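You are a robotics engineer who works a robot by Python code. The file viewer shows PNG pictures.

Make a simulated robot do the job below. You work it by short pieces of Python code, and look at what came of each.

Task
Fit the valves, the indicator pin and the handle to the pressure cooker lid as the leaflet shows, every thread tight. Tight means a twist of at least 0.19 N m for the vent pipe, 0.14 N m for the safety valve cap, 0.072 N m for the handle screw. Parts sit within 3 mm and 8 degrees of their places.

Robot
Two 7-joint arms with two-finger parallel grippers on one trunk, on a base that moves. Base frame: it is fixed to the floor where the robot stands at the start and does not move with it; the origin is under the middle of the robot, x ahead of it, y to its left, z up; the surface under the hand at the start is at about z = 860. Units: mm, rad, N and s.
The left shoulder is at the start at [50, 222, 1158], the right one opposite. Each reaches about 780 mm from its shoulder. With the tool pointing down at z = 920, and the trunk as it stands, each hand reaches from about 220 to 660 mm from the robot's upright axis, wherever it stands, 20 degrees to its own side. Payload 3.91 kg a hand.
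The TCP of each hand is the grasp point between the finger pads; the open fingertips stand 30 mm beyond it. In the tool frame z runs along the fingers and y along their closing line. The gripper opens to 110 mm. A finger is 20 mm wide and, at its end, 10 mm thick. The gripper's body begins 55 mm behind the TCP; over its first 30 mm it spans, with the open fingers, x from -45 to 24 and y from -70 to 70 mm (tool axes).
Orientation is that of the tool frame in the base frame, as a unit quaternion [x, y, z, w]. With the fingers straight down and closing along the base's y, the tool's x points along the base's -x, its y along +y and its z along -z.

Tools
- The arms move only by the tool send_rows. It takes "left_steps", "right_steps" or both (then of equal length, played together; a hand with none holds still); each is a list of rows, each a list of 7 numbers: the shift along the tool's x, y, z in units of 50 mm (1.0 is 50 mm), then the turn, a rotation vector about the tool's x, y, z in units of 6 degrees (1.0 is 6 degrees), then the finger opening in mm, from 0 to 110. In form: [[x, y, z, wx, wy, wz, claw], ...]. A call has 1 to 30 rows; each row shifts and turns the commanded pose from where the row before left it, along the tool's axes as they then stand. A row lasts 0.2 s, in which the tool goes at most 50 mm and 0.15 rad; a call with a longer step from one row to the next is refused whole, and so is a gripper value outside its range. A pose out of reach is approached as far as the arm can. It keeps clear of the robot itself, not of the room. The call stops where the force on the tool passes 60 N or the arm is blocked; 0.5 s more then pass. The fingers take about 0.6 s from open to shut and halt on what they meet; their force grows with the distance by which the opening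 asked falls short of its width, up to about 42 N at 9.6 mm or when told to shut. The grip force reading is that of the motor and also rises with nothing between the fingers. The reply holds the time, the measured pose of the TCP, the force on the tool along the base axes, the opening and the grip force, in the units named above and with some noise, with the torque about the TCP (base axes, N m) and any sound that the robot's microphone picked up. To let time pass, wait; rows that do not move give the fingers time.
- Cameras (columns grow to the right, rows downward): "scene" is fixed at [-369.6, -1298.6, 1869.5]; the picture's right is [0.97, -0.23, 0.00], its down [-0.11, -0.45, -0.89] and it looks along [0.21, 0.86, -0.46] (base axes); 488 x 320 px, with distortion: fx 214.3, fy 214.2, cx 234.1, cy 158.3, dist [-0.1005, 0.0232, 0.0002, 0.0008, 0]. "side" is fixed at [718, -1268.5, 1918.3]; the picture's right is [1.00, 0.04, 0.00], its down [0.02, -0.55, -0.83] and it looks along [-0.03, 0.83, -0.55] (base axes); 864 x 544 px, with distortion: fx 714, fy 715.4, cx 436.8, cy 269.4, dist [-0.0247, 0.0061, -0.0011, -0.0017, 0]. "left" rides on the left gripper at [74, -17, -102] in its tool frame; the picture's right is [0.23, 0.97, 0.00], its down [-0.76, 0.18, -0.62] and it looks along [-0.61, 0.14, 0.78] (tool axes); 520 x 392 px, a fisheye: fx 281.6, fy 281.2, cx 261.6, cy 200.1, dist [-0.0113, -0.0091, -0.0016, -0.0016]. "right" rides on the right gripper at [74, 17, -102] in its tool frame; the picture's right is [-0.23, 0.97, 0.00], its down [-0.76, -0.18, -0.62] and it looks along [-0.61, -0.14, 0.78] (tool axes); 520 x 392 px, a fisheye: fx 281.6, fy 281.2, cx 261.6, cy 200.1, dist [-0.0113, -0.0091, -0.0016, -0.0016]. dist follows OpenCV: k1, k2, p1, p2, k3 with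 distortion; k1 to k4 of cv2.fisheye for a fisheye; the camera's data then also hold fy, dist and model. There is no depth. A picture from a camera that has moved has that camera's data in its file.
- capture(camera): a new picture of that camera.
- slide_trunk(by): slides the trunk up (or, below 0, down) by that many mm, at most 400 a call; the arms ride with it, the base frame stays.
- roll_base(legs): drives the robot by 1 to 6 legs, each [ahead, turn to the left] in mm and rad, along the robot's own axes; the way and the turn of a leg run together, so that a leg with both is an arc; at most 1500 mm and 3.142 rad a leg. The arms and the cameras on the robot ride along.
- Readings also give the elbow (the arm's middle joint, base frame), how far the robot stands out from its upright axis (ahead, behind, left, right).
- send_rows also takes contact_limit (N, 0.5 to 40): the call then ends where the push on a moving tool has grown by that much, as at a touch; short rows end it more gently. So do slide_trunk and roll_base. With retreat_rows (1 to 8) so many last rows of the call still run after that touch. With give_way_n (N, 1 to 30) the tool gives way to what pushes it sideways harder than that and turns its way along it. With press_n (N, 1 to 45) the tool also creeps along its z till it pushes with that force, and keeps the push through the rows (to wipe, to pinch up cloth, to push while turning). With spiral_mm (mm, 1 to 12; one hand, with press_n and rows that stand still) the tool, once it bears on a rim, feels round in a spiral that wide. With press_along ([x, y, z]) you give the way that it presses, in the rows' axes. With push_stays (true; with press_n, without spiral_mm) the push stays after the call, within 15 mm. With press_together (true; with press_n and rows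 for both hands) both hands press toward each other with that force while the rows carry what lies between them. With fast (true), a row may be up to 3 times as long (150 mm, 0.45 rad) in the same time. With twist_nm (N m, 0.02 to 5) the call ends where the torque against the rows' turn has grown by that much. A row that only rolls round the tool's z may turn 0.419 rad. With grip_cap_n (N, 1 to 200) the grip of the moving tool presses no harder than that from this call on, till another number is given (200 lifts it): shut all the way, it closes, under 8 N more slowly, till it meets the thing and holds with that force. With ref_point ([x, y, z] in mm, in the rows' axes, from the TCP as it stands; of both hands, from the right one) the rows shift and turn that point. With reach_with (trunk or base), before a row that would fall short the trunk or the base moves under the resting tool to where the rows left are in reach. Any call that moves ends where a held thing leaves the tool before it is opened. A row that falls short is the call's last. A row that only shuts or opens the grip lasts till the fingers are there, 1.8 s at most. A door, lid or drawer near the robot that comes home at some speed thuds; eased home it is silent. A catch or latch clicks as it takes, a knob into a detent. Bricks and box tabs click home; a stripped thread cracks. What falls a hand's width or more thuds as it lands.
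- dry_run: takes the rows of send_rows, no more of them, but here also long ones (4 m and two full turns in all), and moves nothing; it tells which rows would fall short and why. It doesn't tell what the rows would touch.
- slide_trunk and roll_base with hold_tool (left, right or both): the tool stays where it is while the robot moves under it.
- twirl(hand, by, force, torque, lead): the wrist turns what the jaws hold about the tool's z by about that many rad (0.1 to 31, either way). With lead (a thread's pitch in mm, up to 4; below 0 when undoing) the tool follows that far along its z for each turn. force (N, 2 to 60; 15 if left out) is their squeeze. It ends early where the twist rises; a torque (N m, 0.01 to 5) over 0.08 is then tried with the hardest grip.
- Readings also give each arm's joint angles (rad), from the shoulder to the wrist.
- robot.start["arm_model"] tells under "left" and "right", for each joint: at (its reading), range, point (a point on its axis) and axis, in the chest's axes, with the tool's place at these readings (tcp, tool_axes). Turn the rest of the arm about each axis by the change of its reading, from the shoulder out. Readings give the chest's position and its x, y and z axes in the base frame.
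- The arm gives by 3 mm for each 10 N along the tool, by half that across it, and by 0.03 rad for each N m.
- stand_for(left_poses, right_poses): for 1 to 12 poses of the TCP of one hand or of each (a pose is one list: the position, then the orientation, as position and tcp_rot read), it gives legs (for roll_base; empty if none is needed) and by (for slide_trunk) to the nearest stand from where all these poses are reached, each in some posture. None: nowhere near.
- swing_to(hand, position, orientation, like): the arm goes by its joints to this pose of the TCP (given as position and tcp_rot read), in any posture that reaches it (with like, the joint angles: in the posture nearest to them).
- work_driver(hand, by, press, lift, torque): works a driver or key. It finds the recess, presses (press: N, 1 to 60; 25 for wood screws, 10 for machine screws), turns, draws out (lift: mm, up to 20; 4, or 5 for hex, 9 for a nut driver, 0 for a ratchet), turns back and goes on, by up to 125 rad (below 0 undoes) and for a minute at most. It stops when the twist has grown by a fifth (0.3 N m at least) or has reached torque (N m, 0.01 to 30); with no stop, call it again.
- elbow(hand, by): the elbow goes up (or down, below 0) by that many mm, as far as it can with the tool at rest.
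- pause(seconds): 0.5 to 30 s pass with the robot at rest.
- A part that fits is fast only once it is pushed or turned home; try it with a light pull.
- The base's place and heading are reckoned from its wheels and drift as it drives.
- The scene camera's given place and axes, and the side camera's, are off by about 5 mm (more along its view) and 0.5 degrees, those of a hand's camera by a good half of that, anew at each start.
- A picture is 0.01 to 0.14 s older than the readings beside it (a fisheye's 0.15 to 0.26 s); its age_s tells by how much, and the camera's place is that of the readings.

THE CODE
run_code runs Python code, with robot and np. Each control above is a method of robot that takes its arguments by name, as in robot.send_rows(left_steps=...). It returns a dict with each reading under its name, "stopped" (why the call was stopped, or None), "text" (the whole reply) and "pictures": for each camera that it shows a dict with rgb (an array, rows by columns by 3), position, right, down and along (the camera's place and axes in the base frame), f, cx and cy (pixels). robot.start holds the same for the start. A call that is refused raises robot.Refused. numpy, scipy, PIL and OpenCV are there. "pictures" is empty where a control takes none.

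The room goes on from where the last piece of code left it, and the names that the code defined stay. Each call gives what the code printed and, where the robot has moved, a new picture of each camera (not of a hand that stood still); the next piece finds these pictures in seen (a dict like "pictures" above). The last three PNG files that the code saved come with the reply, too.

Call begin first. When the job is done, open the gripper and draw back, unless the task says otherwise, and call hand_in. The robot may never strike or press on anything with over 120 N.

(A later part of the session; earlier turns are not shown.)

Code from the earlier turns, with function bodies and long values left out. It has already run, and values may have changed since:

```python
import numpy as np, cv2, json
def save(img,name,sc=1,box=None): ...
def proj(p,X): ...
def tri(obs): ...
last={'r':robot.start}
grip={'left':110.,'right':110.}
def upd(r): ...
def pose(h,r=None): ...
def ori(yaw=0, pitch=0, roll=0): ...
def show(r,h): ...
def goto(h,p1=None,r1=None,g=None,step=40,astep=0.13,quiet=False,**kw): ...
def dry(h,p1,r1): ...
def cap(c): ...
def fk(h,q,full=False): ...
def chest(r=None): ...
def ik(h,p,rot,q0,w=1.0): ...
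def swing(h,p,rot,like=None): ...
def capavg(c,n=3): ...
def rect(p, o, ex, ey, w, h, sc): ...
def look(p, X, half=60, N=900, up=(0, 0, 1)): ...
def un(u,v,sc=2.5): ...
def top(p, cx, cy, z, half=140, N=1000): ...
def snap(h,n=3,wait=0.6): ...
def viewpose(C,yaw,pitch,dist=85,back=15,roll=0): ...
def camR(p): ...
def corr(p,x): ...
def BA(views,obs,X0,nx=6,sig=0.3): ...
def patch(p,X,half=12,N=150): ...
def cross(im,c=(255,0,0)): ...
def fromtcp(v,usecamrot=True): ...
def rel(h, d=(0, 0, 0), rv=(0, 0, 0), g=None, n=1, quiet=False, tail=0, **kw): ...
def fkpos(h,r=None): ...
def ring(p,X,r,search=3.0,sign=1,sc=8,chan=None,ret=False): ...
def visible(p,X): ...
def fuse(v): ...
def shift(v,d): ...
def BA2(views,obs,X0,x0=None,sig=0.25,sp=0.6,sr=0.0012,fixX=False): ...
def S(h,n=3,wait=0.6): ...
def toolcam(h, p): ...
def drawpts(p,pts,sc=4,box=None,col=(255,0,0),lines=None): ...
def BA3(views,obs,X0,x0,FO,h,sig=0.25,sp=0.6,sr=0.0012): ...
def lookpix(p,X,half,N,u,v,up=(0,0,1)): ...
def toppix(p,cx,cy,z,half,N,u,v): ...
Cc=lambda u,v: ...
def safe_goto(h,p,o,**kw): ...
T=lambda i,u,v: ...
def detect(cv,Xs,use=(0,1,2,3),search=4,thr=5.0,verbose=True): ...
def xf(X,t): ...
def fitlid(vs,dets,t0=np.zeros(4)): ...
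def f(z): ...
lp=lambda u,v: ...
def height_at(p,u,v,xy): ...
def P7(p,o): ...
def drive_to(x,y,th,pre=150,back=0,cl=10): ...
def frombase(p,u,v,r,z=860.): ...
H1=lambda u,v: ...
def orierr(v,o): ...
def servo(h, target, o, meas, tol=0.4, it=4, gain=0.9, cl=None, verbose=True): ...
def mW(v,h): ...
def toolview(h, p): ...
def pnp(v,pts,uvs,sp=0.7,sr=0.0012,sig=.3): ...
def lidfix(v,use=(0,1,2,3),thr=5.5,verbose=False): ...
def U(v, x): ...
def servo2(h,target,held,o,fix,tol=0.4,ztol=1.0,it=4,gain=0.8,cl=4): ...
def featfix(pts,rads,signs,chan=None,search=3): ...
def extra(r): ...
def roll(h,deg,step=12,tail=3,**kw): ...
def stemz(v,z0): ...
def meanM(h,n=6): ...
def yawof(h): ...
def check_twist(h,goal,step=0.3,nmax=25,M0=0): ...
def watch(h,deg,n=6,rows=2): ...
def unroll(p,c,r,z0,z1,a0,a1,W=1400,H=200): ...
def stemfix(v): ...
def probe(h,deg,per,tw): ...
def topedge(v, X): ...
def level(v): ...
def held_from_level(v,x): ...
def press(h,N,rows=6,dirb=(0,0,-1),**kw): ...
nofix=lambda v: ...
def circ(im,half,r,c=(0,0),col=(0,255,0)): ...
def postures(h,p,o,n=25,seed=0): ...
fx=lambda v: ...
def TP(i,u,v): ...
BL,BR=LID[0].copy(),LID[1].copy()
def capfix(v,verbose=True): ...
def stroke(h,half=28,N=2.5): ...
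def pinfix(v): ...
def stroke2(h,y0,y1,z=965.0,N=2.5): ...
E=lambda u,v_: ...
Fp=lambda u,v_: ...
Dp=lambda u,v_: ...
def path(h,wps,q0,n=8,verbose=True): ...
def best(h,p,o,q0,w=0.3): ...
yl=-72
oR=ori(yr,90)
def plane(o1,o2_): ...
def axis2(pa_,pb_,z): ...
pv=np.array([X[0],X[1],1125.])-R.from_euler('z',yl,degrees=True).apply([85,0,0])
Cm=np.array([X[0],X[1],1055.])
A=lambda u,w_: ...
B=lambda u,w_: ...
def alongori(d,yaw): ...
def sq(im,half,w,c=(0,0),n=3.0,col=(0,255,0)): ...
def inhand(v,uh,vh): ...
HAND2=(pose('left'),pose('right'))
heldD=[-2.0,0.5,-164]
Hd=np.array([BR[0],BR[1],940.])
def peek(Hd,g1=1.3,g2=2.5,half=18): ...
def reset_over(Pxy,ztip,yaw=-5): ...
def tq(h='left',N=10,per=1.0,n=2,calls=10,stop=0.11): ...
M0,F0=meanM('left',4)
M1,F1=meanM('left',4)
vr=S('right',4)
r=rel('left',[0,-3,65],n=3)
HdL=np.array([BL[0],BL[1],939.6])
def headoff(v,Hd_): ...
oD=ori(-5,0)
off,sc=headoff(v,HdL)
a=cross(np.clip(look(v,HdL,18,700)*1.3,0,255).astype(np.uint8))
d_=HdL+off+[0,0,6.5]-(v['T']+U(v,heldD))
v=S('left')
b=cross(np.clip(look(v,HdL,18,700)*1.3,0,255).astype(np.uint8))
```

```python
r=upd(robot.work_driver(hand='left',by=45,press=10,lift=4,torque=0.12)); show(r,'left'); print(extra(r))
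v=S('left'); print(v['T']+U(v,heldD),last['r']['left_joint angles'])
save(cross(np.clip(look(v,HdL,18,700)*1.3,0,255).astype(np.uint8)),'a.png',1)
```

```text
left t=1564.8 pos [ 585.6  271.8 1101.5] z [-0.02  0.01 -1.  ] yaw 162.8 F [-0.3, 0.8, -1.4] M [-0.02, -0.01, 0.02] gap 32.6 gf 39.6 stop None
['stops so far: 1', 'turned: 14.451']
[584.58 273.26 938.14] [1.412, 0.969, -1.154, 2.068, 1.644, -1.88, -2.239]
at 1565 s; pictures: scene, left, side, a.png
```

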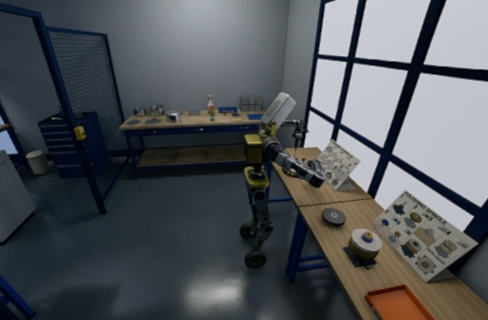

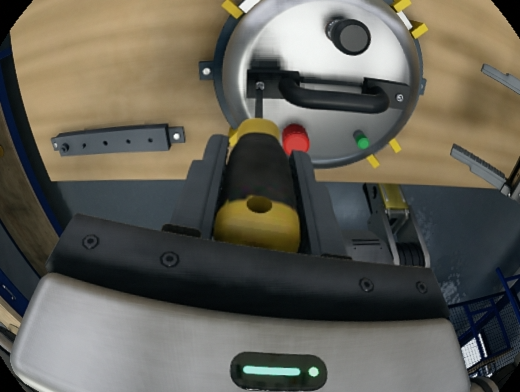

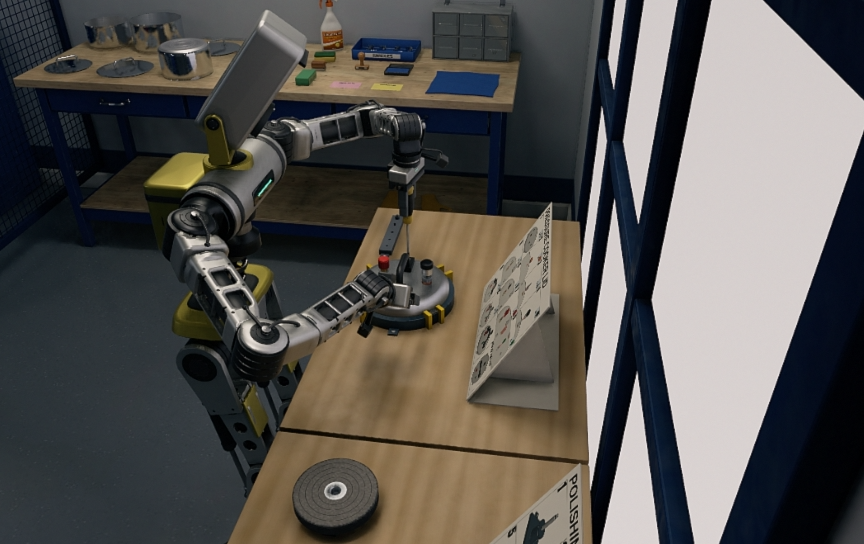

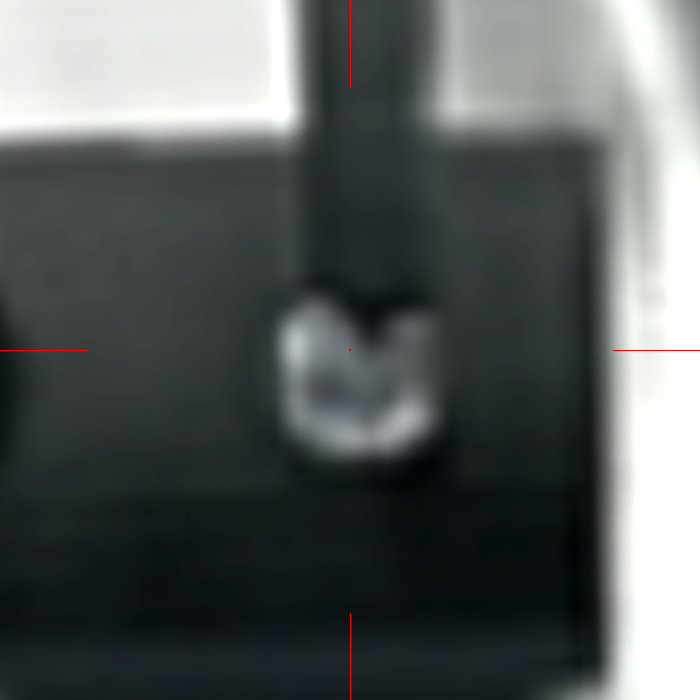

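```python
rel('left',[0,0,14],n=3,contact_limit=3)
r=upd(robot.elbow(hand='left',by=90)); show(r,'left'); print(r['left_joint angles'],r['left_elbow'])
reset_over([585.2,272.8],952)
v=S('left'); Hd2=HdL-[0,0,1.8]; off,sc=headoff(v,Hd2); print(off,sc,v['T']+U(v,heldD))
a=cross(np.clip(look(v,Hd2,18,700)*1.3,0,255).astype(np.uint8))
d_=Hd2+off*0.8+[0.3,0,6.0]-(v['T']+U(v,heldD)); print(d_)
rel('left',d_,n=4,contact_limit=3)
v=S('left'); print(v['T']+U(v,heldD),orierr(v,oD),last['r']['left_joint angles'])
b=cross(np.clip(look(v,Hd2,18,700)*1.3,0,255).astype(np.uint8))
save(np.hstack([a,b]),'a.png',1)
```

```text
left t=1566.6 pos [ 585.3  272.4 1118.4] z [-0.02  0.01 -1.  ] yaw 162.8 F [0.1, -0.2, -1.4] M [-0.02, -0.02, -0.01] gap 32.6 gf 40.1 stop None
left t=1568.0 pos [ 585.7  272.4 1117.9] z [-0.02  0.01 -1.  ] yaw 162.8 F [0.1, 0.7, -0.5] M [-0.01, -0.02, 0.02] gap 32.4 gf 39.6 stop None
[2.093, 0.979, -1.92, 2.059, 1.878, -1.536, -2.311] [452.1, 522.3, 1316.4]
  err [ 1.72  1.44 -3.42] ori [-0.07 -0.05 -0.24] F [0.2, 0.14, -0.9]
  err [-0.18 -0.4   1.44] ori [-0.06 -0.05 -0.22] F [0.23, -0.24, -1.03]
[-1.38 -0.15  0.  ] 6.261780227647904 [585.38 273.16 950.56]
[-0.1  -0.77 -6.76]
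left t=1576.4 pos [ 588.5  269.7 1106.9] z [-0.  0. -1.] yaw -4.7 F [0.1, 0.3, -0.7] M [0.03, 0.0, -0.01] gap 32.4 gf 39.9 stop None
[586.23 271.61 943.59] [-0.05 -0.03 -0.2 ] [2.264, 0.927, -2.169, 2.077, 1.913, -1.375, 1.019]
at 1577 s; pictures: scene, left, side, a.png
```

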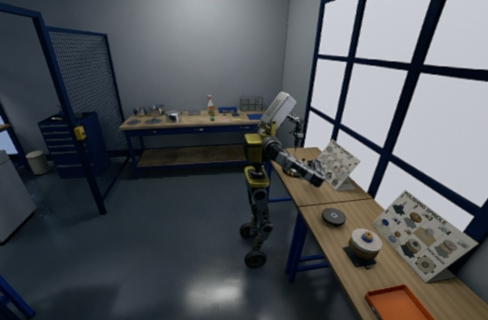

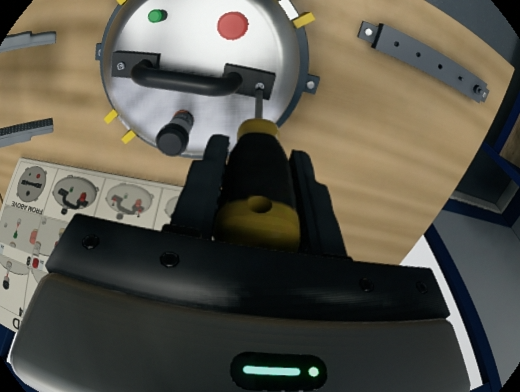

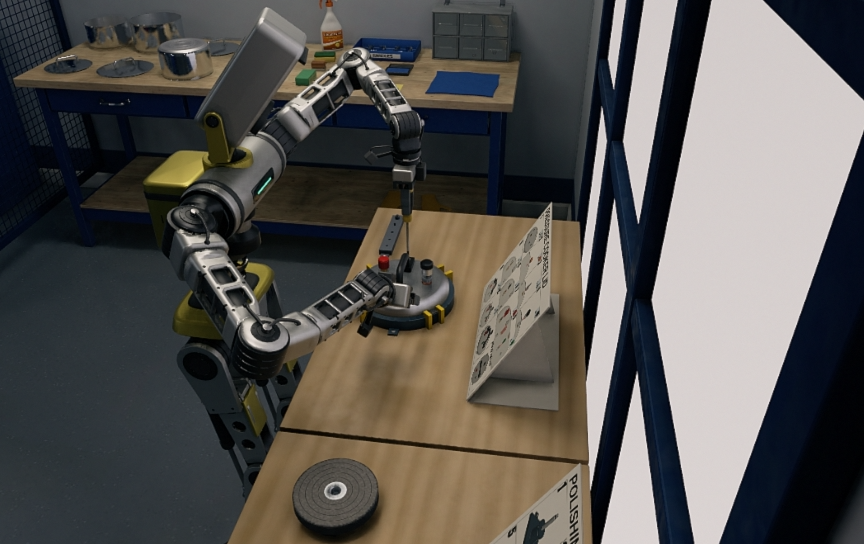

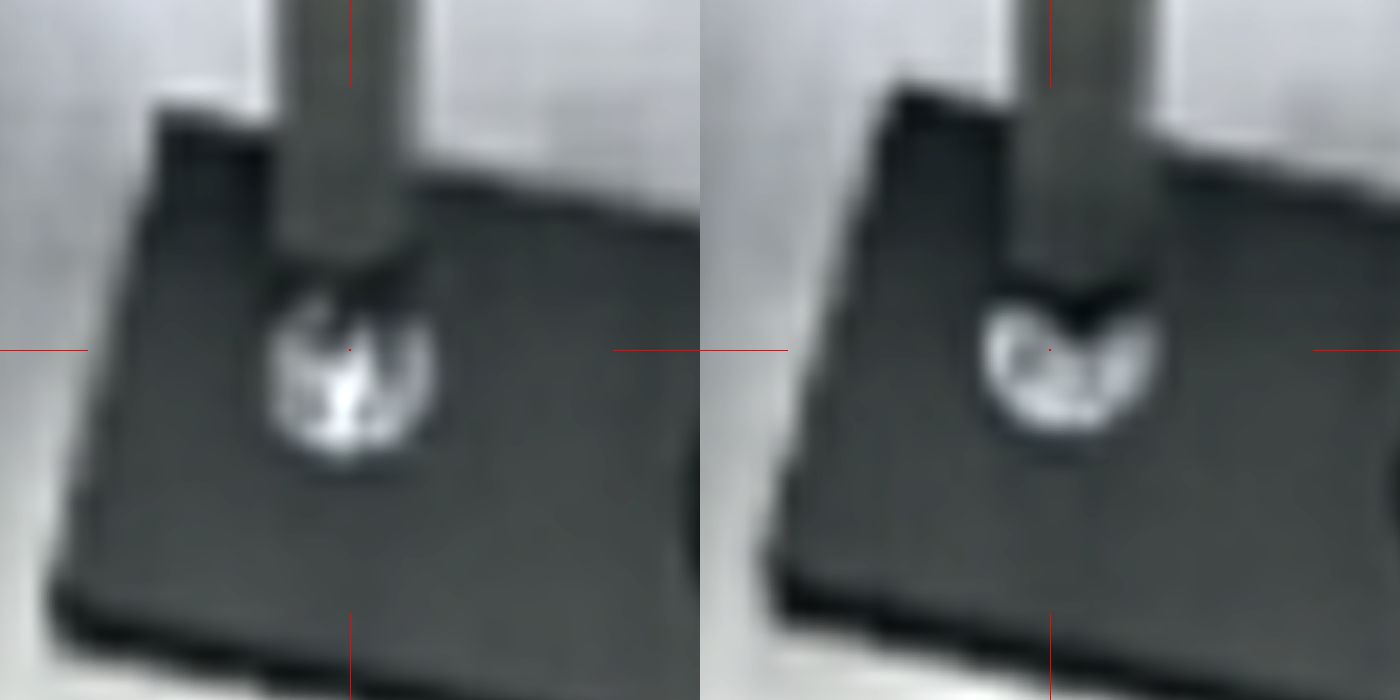

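```python
r=upd(robot.work_driver(hand='left',by=45,press=10,lift=4,torque=0.12)); show(r,'left'); print(extra(r))
v=S('left'); print(v['T']+U(v,heldD),last['r']['left_joint angles'])
save(cross(np.clip(look(v,HdL-[0,0,3],18,700)*1.3,0,255).astype(np.uint8)),'a.png',1)
```

```text
left t=1611.3 pos [ 586.7  270.4 1096.3] z [-0.01 -0.   -1.  ] yaw -124.6 F [-0.1, -0.2, -0.5] M [0.02, 0.0, 0.0] gap 32.4 gf 39.1 stop the twist has grown
['stops so far: 1', 'turned: 8.238', 'stopped: the twist has grown']
[585.76 272.08 933.08] [1.726, 1.018, -1.569, 2.086, 1.717, -1.651, -0.993]
at 1612 s; pictures: scene, left, side, a.png
```

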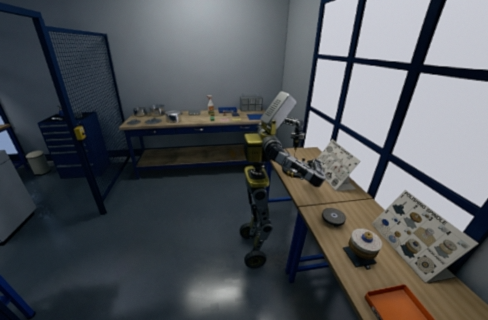

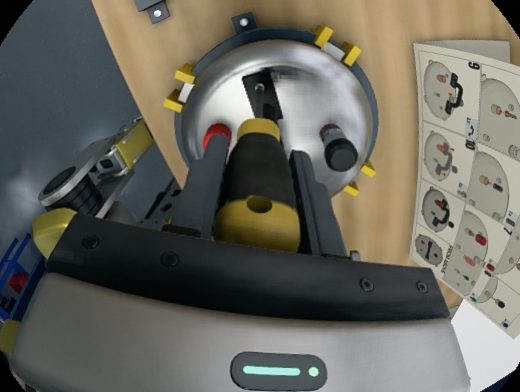

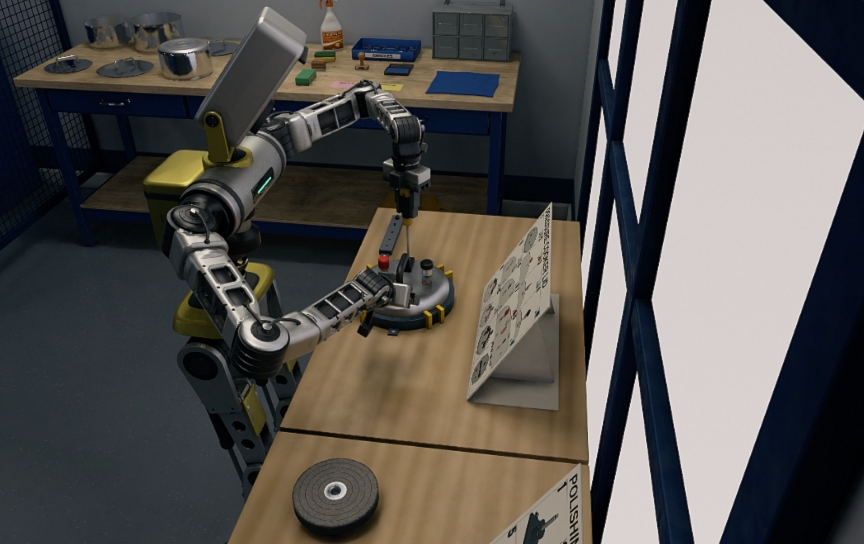

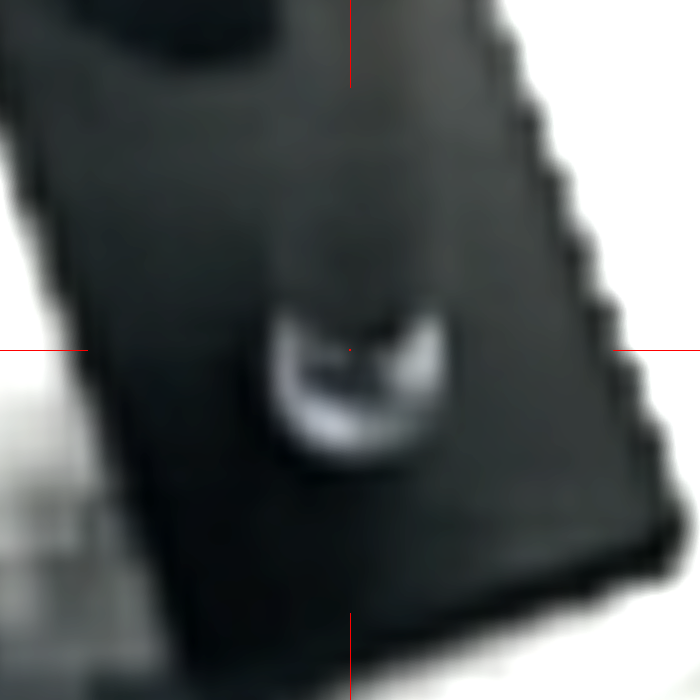

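```python
r=press('left',10,8)
M0,F0=meanM('left',4); print(M0,F0)
out=tq(stop=0.105)
M1,F1=meanM('left',4); print(M1,F1)
```

```text
left t=1613.8 pos [ 586.5  270.1 1096.3] z [-0.01  0.   -1.  ] yaw -124.7 F [-0.8, 0.4, 8.6] M [0.11, 0.05, 0.01] gap 32.4 gf 38.8 stop None
   meanF [-0.71, 0.63, 8.8] []
[0.1  0.07 0.01] [-0.51  0.72  8.77]
turned 1.6 Mz 0.021 F [-0.9, -0.4, 8.4] z 1096.3 []
turned 3.7 Mz 0.142 F [-0.7, 0.1, 8.7] z 1096.3 []
turned 5.4 Mz 0.121 F [0.1, 0.6, 11.4] z 1096.3 []
turned 7.1 Mz 0.131 F [-0.5, 0.5, 8.8] z 1096.3 []
[0.05 0.08 0.06] [-0.53  0.2   9.01]
at 1621 s; pictures: scene, left, side
```

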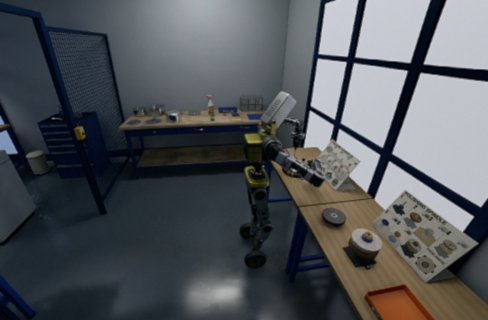

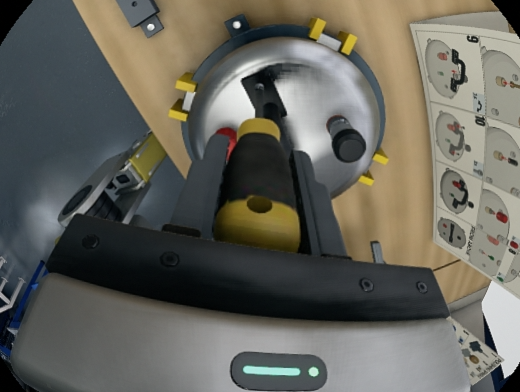

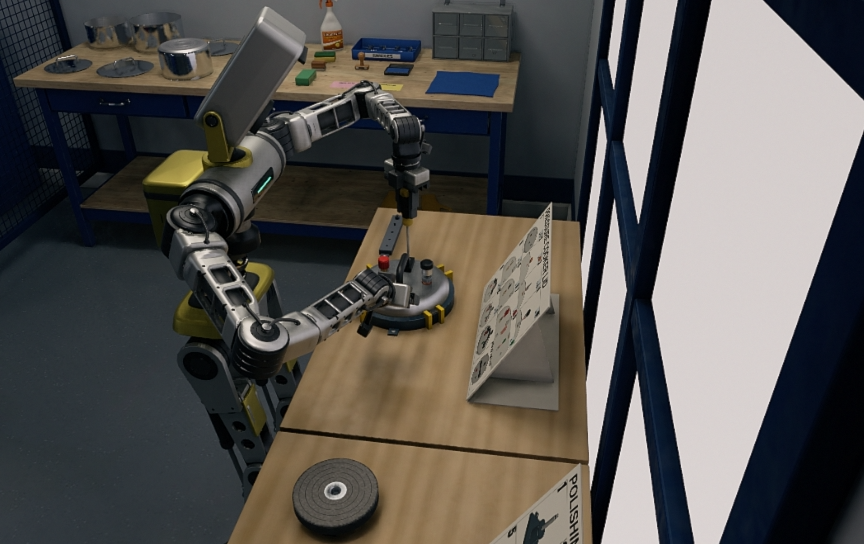

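```python
r=rel('left',[0,0,16],n=5,contact_limit=14); print(extra(r))
r=rel('left',[0,4,70],n=3)
safe_goto('left',np.array([640,290,1185.]),ori(-60,0))
safe_goto('left',np.array([590,210,1185.]),ori(-5,0))
v=S('left'); vr=S('right',5)
a=np.clip(top(v,580,199,935,120,900)*1.2,0,255).astype(np.uint8)
save(a,'a.png',1)
b=cross(np.clip(255*(look(vr,[BR[0],BR[1],935],18,700)/255.*1.6)**0.6,0,255).astype(np.uint8))
save(b,'b.png',1)
```

```text
left t=1622.5 pos [ 587.1  273.  1107.8] z [-0.01 -0.   -1.  ] yaw -132.4 F [0.4, 0.2, 0.2] M [0.0, -0.04, 0.01] gap 32.4 gf 39.7 stop None
["left joints allow a turn about the tool's z of: [1.745, -4.189]", 'stops so far: 1']
left t=1623.6 pos [ 586.8  275.6 1179.6] z [-0.01 -0.   -1.  ] yaw -132.4 F [-0.4, -0.4, -1.2] M [0.0, -0.02, -0.01] gap 32.4 gf 39.9 stop None
left t=1626.1 pos [ 639.1  290.1 1184.6] z [ 0.  0. -1.] yaw -59.8 F [0.8, 1.2, -1.0] M [-0.02, 0.03, 0.0] gap 32.4 gf 39.1 stop None
left t=1628.1 pos [ 591.2  210.3 1183.9] z [-0.  0. -1.] yaw -5.4 F [-0.5, 0.2, -1.1] M [-0.02, -0.03, -0.02] gap 32.4 gf 39.5 stop None
at 1629 s; pictures: scene, left, side, a.png, b.png
```

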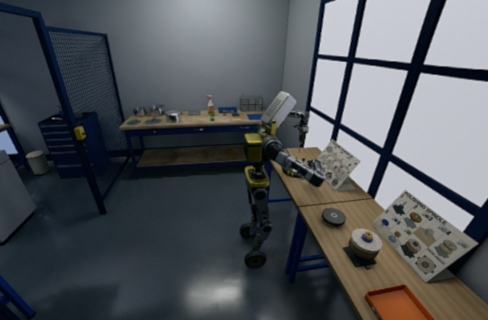

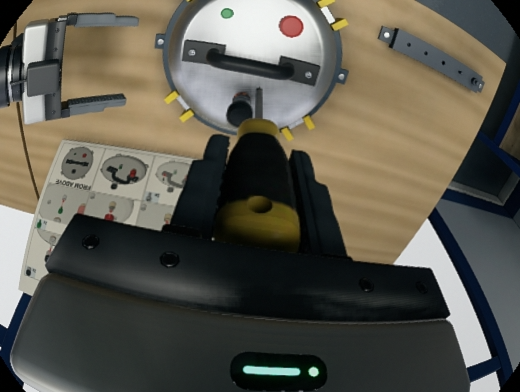

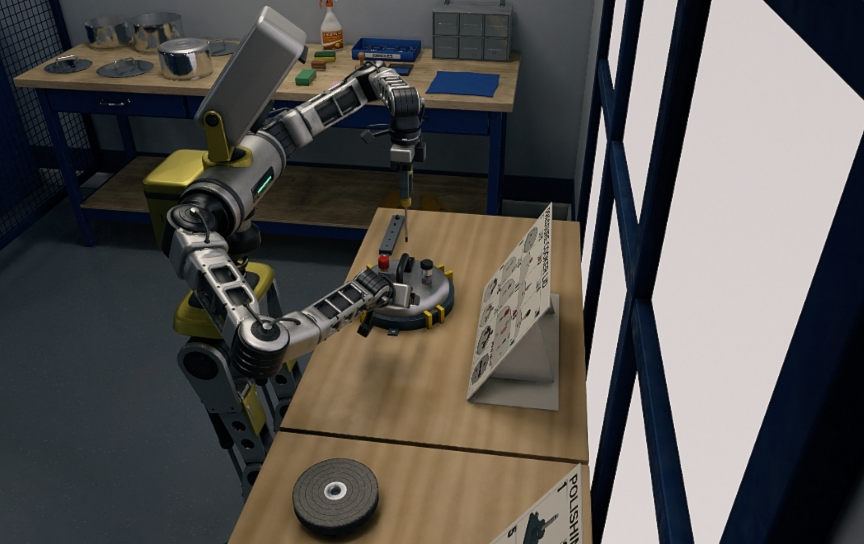

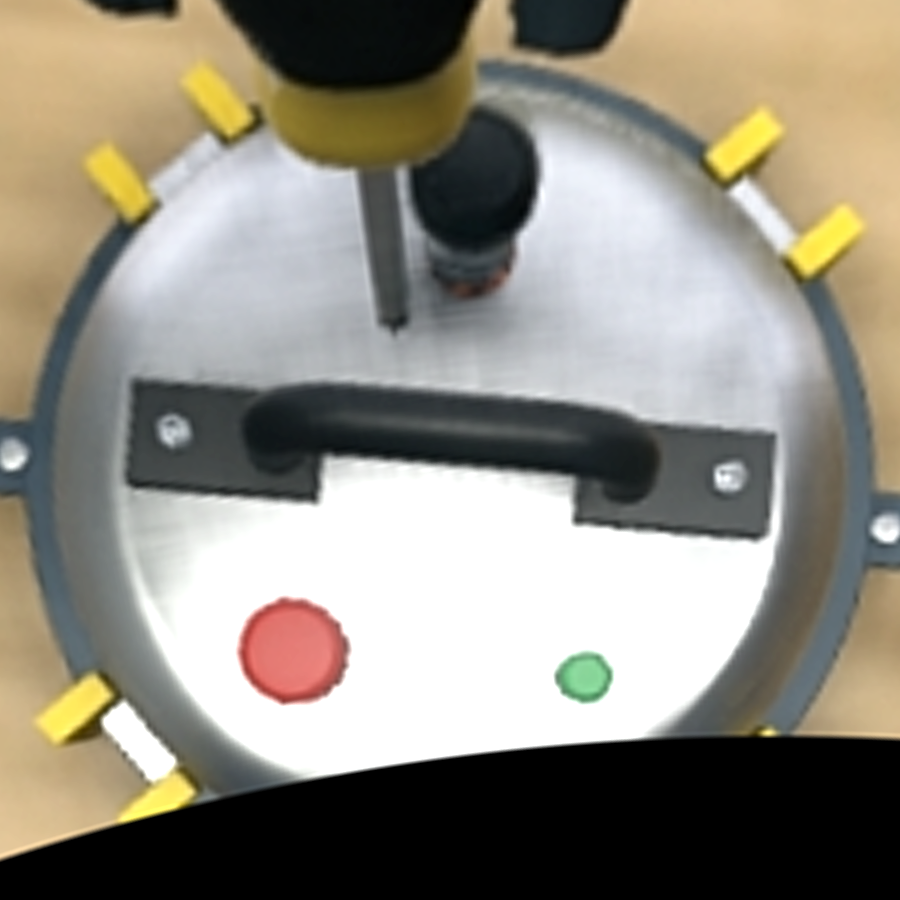

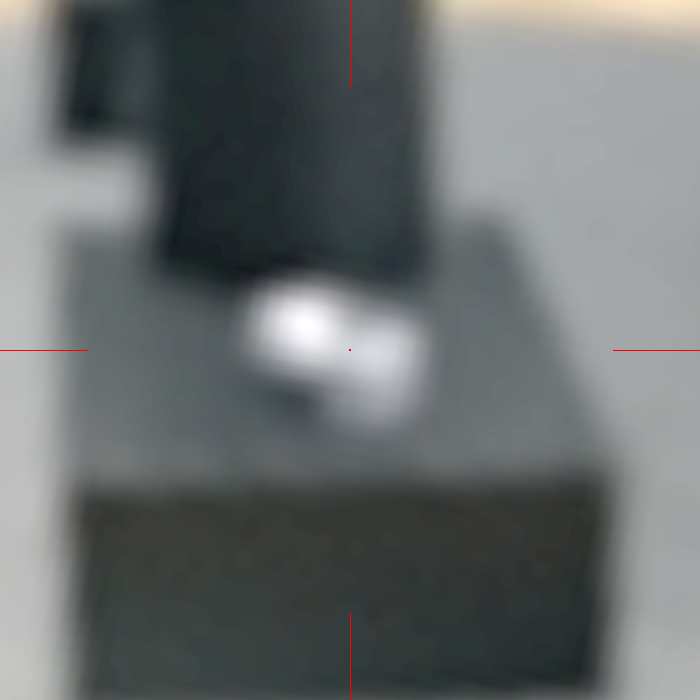

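```python
ok=safe_goto('right',np.array([575,-40,1040.]),ori(70,65),g=60)
pR2,oR2=HAND2[1]; pL2,oL2=HAND2[0]
if ok: ok=safe_goto('right',pR2-oR.apply([0,0,75]),oR)
print(last['r']['right_joint angles'])
if ok: ok=safe_goto('left',np.array([645,40,1185.]),ori(-60,0))
if ok: ok=safe_goto('left',pL2+[0,0,50],ori(yl,0))
if ok: ok=safe_goto('left',pL2,ori(yl,0),contact_limit=4)
v=S('left'); vr=S('right'); print(v['T'],last['r']['left_joint angles'])
Cn=np.array([657,-9,1050.])
save(cross(look(vr,Cn,60,900)),'a.png',1)
```

```text
right t=1630.4 pos [ 573.1  -40.8 1041.8] z [ 0.3   0.85 -0.42] yaw 70.5 F [0.5, 0.4, 1.0] M [-0.02, -0.02, -0.02] gap 60.0 gf 0.0 stop None
right t=1631.8 pos [ 606.1  -72.8 1065.7] z [0.65 0.76 0.  ] yaw -46.8 F [0.7, -0.3, 0.6] M [0.03, 0.0, 0.04] gap 60.0 gf 0.0 stop None
[0.251, 0.998, -0.646, 2.098, 2.44, -0.194, -1.504]
left t=1634.5 pos [ 646.5   38.  1185.9] z [-0.  0. -1.] yaw -59.6 F [1.0, -0.4, -1.1] M [0.0, 0.0, -0.01] gap 32.4 gf 39.5 stop None
left t=1635.4 pos [ 655.2   -6.2 1162.3] z [ 0.  0. -1.] yaw -71.9 F [-0.4, -0.5, -1.4] M [-0.02, 0.02, 0.03] gap 32.4 gf 39.2 stop None
left t=1637.9 pos [ 656.6  -11.1 1108.2] z [ 0. -0. -1.] yaw -72.3 F [-0.7, 0.3, -1.2] M [0.03, 0.0, -0.01] gap 32.4 gf 39.2 stop None
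[ 656.61  -11.24 1109.89] [1.756, 0.016, -1.618, 1.182, 1.756, -1.599, 0.01]
at 1639 s; pictures: scene, right, left, side, a.png
```

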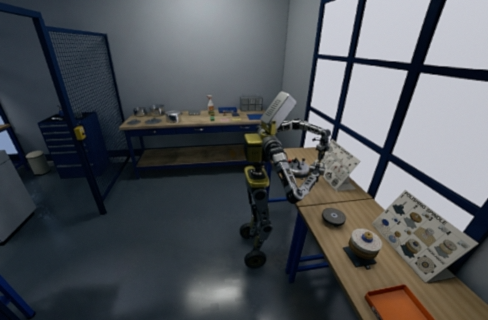

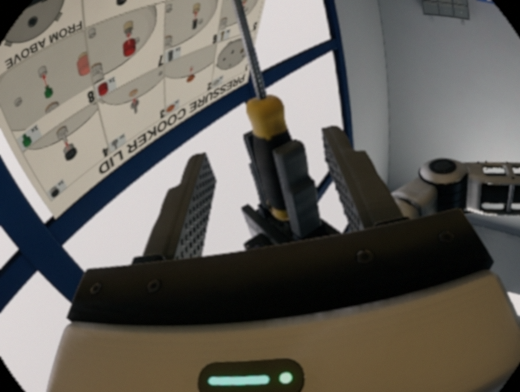

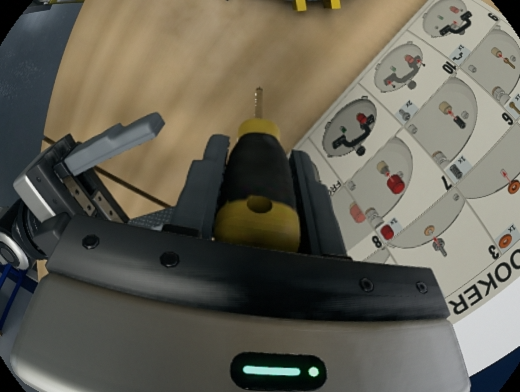

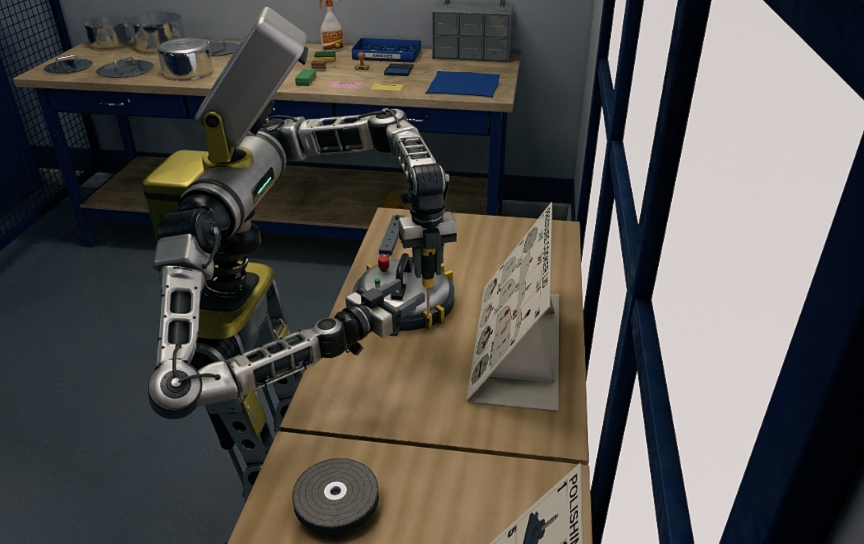

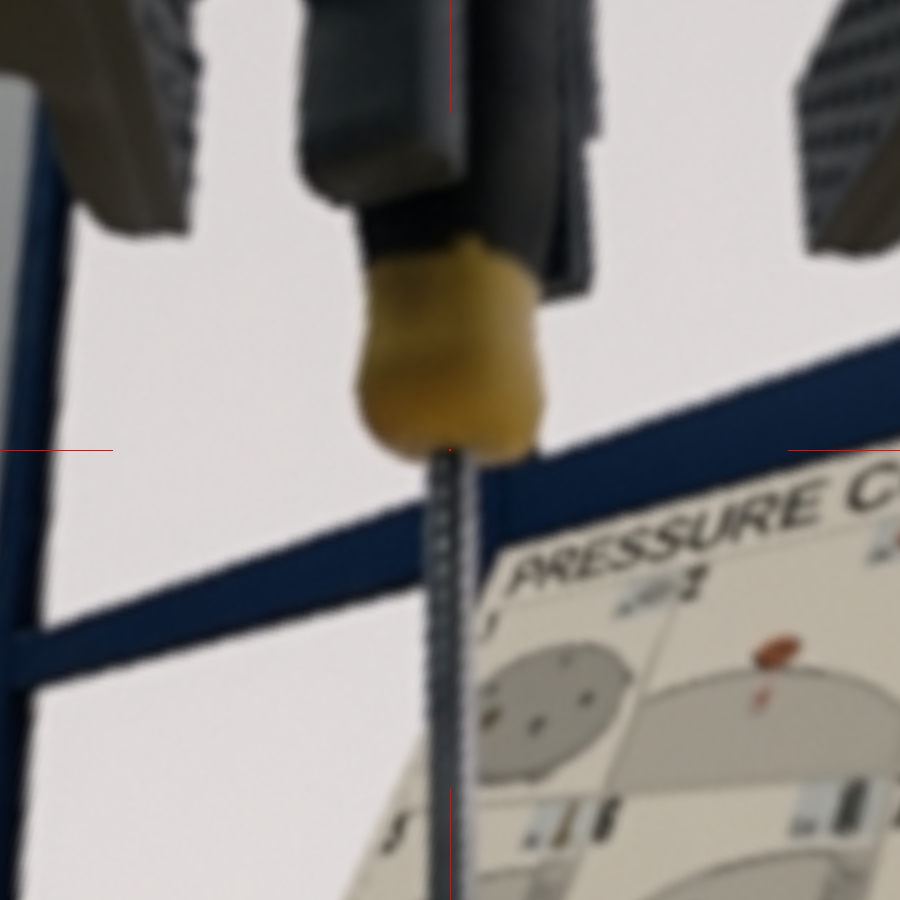

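```python
tgR=pR2+[-0.3,-0.6,-3.6]
rel('right',tgR-oR.apply([0,0,50])-pose('right')[0],g=50,n=4,contact_limit=4)
print(tgR-oR.apply([0,0,50])-pose('right')[0])
rel('right',tgR-pose('right')[0],n=8,contact_limit=3)
print(tgR-pose('right')[0])
vr=S('right'); v=S('left'); tr=toolview('right',vr)
a=cross(look(vr,vr['T']+vr['Rt'].apply([7,0,8]),40,700)); b=cross(look(v,[656.5,-10,1065],45,700))
save(np.hstack([a,b]),'a.png',1)
```

```text
right t=1640.4 pos [ 618.7  -56.2 1063.9] z [0.65 0.76 0.  ] yaw -65.2 F [-0.1, 0.5, 0.3] M [0.01, -0.02, 0.03] gap 50.4 gf 0.0 stop None
[0.86 1.   0.2 ]
right t=1643.0 pos [ 653.2  -16.8 1063.7] z [0.65 0.76 0.  ] yaw -65.2 F [0.0, -0.2, -0.4] M [0.01, -0.05, -0.02] gap 50.4 gf 0.0 stop None
[-1.5 -0.1  0.4]
at 1644 s; pictures: scene, right, side, a.png
```

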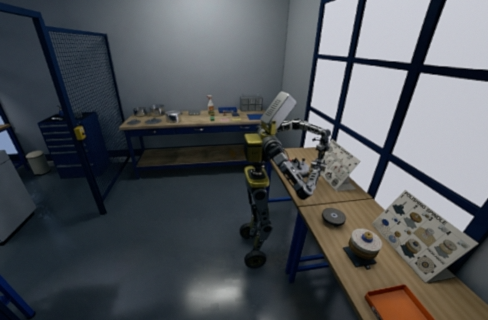

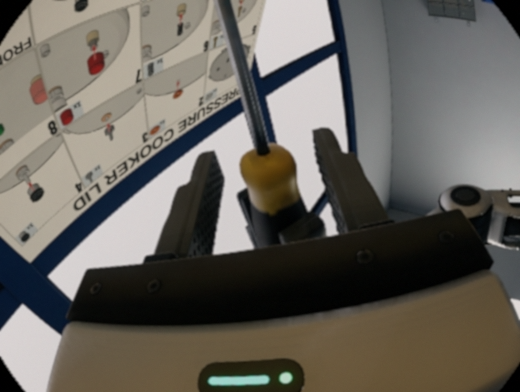

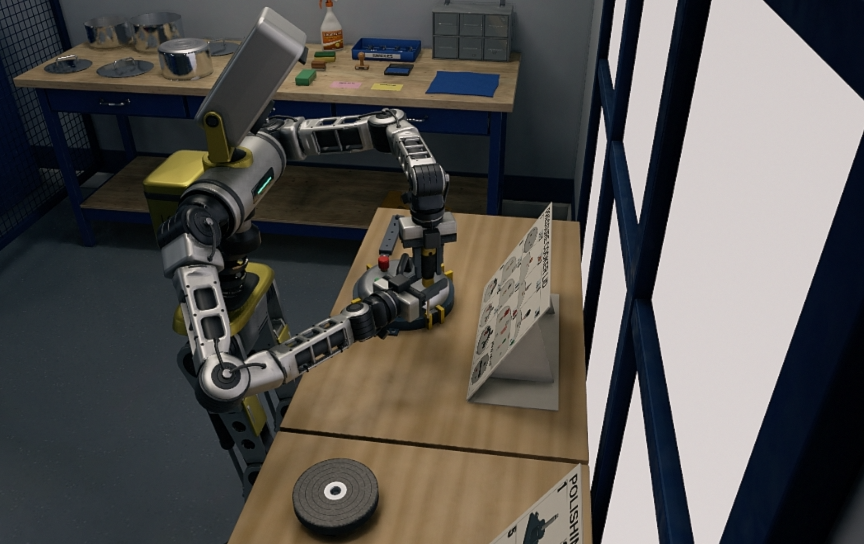

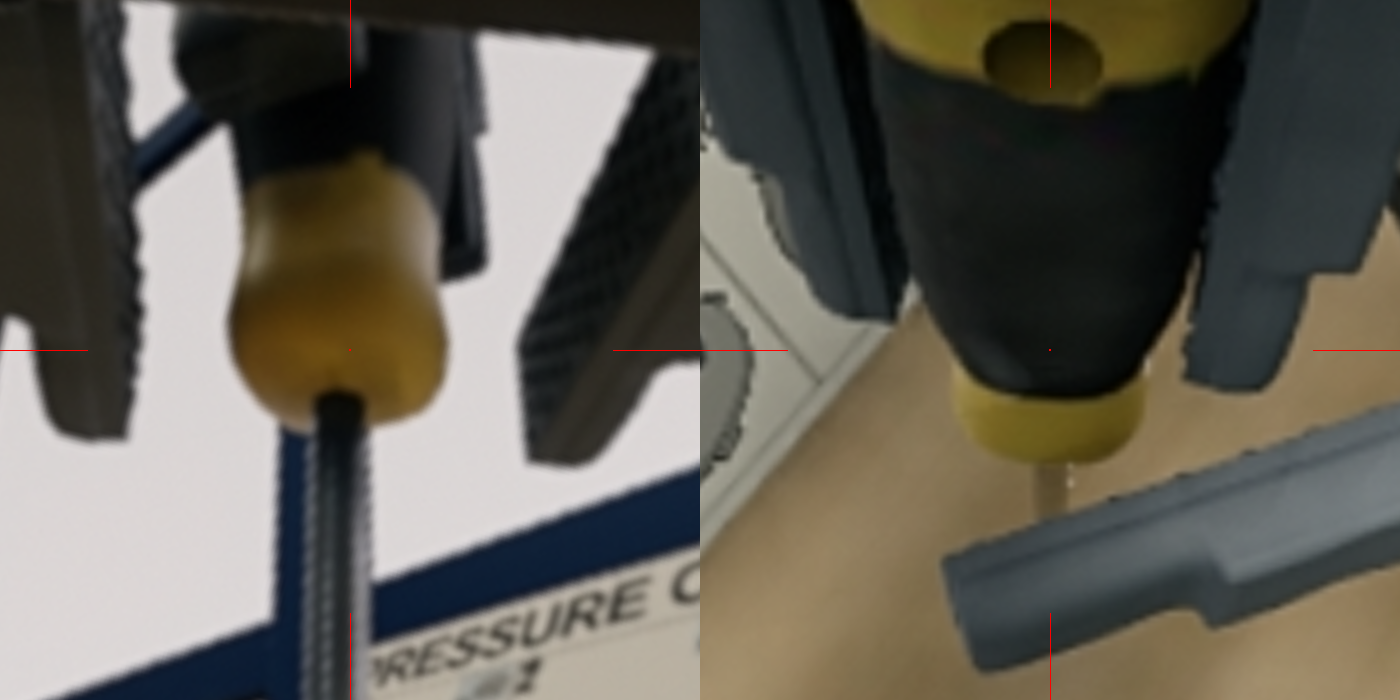

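```python
rel('right',[-0.9,0.7,0],g=34,n=2,tail=2)
r=rel('right',g=0,tail=7,grip_cap_n=12); show(r,'left'); print(r['left_mean force'],r['right_mean force'])
r=rel('right',g=0,tail=4,grip_cap_n=200); show(r,'left'); print(r['left_mean force'],r['right_mean force'])
vr=S('right'); a=cross(look(vr,vr['T']+vr['Rt'].apply([7,0,8]),40,700))
if r['right_gripper_force']>35 and 24<r['right_finger_gap']<27:
    r=rel('left',g=37,tail=6); show(r,'right'); print(extra(r))
vr=S('right'); b=cross(look(vr,vr['T']+vr['Rt'].apply([7,0,8]),40,700))
save(np.hstack([a,b]),'a.png',1)
```

```text
right t=1645.3 pos [ 653.3  -16.8 1063.6] z [0.65 0.76 0.  ] yaw -51.1 F [-0.5, -0.3, -0.6] M [-0.02, -0.02, 0.01] gap 34.3 gf 0.0 stop None
right t=1647.7 pos [ 651.8  -15.4 1063.6] z [0.65 0.76 0.  ] yaw -51.1 F [-0.4, 1.1, -0.7] M [0.02, 0.0, 0.0] gap 26.0 gf 11.9 stop None
left t=1647.7 pos [ 656.7  -11.5 1108.5] z [ 0. -0. -1.] yaw -72.3 F [0.7, 0.1, -0.6] M [-0.03, -0.07, 0.01] gap 32.4 gf 39.5 stop None
[0.73, -0.41, -0.88] [-0.63, 0.26, 0.16]
right t=1648.8 pos [ 652.5  -16.  1064.4] z [ 0.65  0.76 -0.  ] yaw -34.2 F [0.4, 0.7, 0.3] M [0.03, 0.13, 0.0] gap 25.1 gf 40.9 stop None
left t=1648.8 pos [ 657.3  -10.6 1110.2] z [-0. -0. -1.] yaw -72.3 F [-0.5, -0.3, 0.2] M [-0.04, -0.15, 0.0] gap 32.4 gf 39.6 stop None
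[1.19, -0.56, -0.67] [-1.35, 0.79, 0.21]
left t=1651.2 pos [ 658.1  -10.2 1109. ] z [-0. -0. -1.] yaw -72.3 F [-0.3, 0.1, 0.2] M [-0.02, 0.0, -0.04] gap 37.1 gf 0.0 stop None
right t=1651.2 pos [ 652.4  -15.8 1064.5] z [0.64 0.77 0.  ] yaw -46.6 F [-1.1, 0.7, -0.4] M [-0.02, 0.02, 0.0] gap 25.1 gf 41.2 stop None
["left joints allow a turn about the tool's z of: [2.967, -3.316]", 'stops so far: 1']
at 1652 s; pictures: scene, right, left, side, a.png
```

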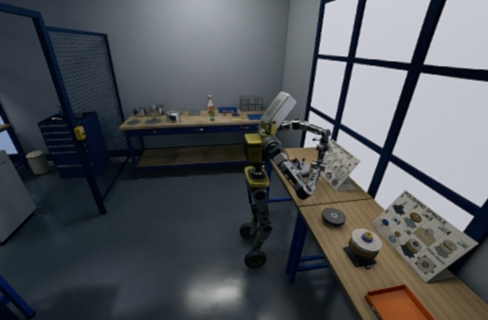

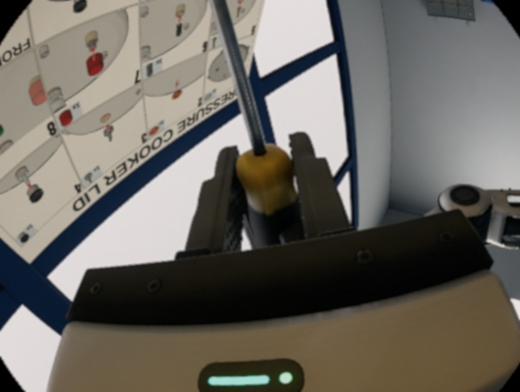

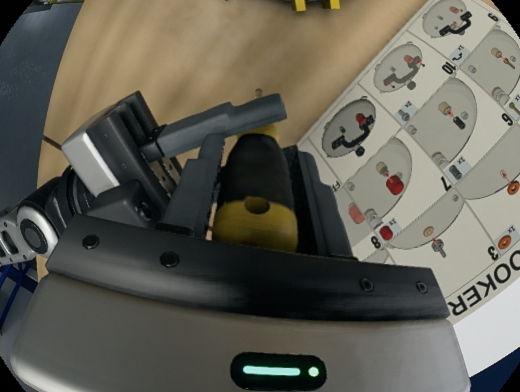

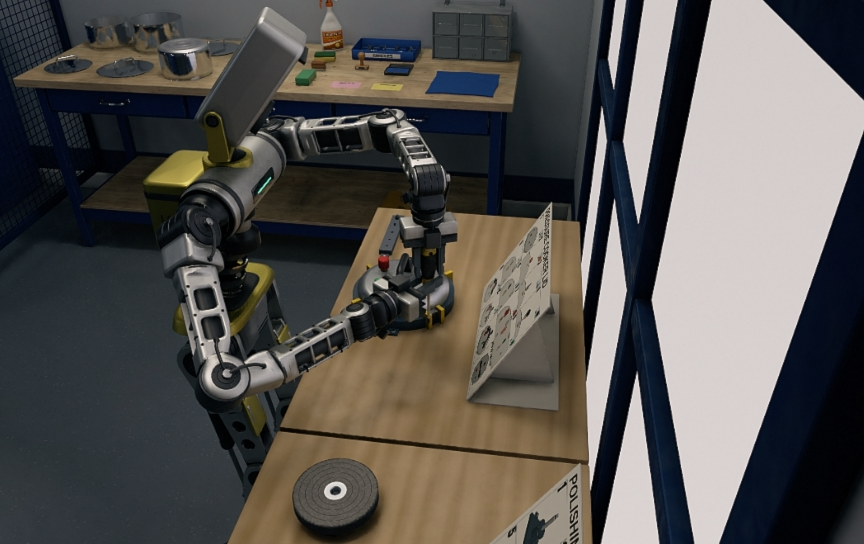

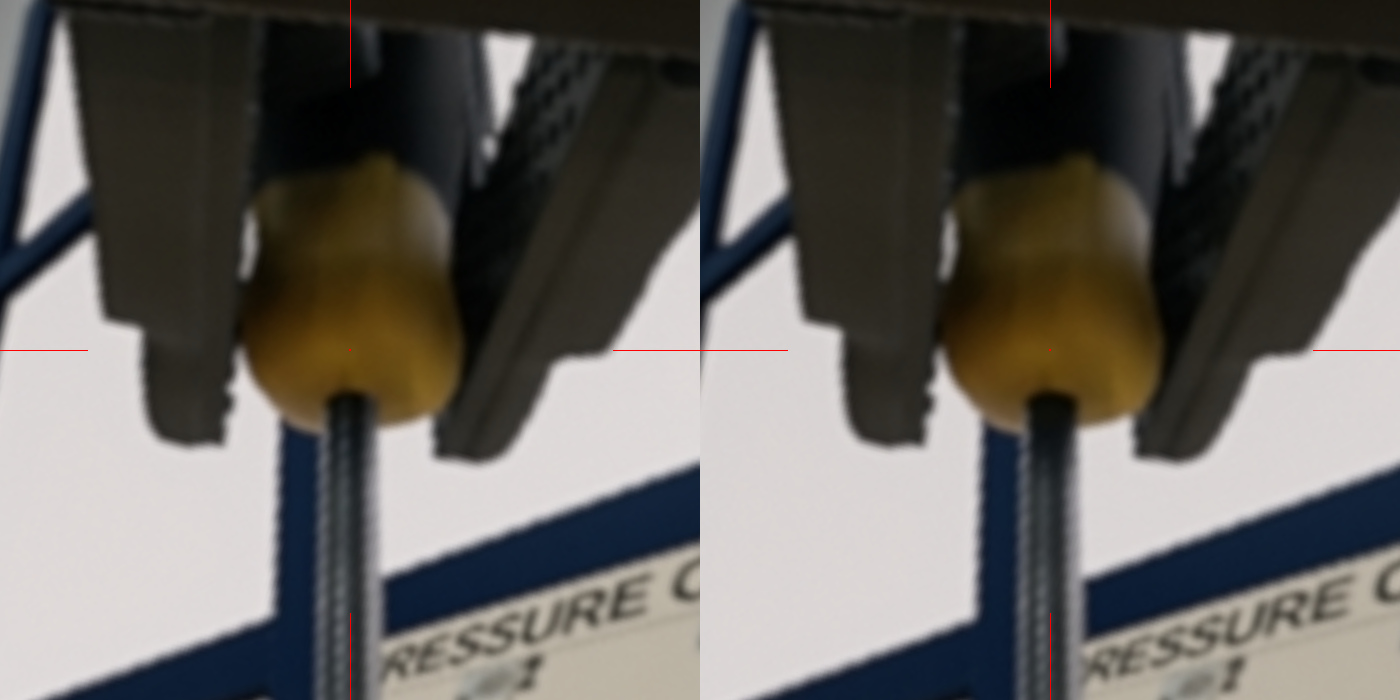

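```python
rel('left',g=56,tail=3)
rel('left',[0,0,92],n=8,contact_limit=3)
ok=safe_goto('left',np.array([632,60,1215.]),ori(yl,35),g=75)
if ok: ok=safe_goto('left',pv,ori(yl,58),g=100)
vS2=S('left'); vr=S('right')
save(cross(look(vS2,Cm,130,1100)),'a.png',1)
save(cross(look(vr,[657,-9,1020.],50,900)),'b.png',1)
```

```text
left t=1653.0 pos [ 658.2  -10.2 1109. ] z [-0. -0. -1.] yaw -72.3 F [0.7, -0.5, 0.1] M [0.02, 0.01, -0.02] gap 56.4 gf 0.0 stop None
left t=1657.1 pos [ 660.3  -11.9 1202.5] z [-0. -0. -1.] yaw -72.3 F [-0.6, 0.0, -0.4] M [-0.01, -0.01, 0.0] gap 56.4 gf 0.0 stop None
left t=1658.5 pos [ 629.8   61.5 1217.2] z [ 0.18 -0.55 -0.82] yaw -72.1 F [0.2, 0.4, 0.6] M [-0.01, -0.04, 0.01] gap 75.4 gf 0.1 stop None
left t=1659.8 pos [ 629.1   68.4 1124.9] z [ 0.26 -0.81 -0.53] yaw -71.7 F [0.9, 0.8, -0.4] M [0.01, 0.02, 0.01] gap 100.2 gf 0.1 stop None
at 1661 s; pictures: scene, left, side, a.png, b.png
```

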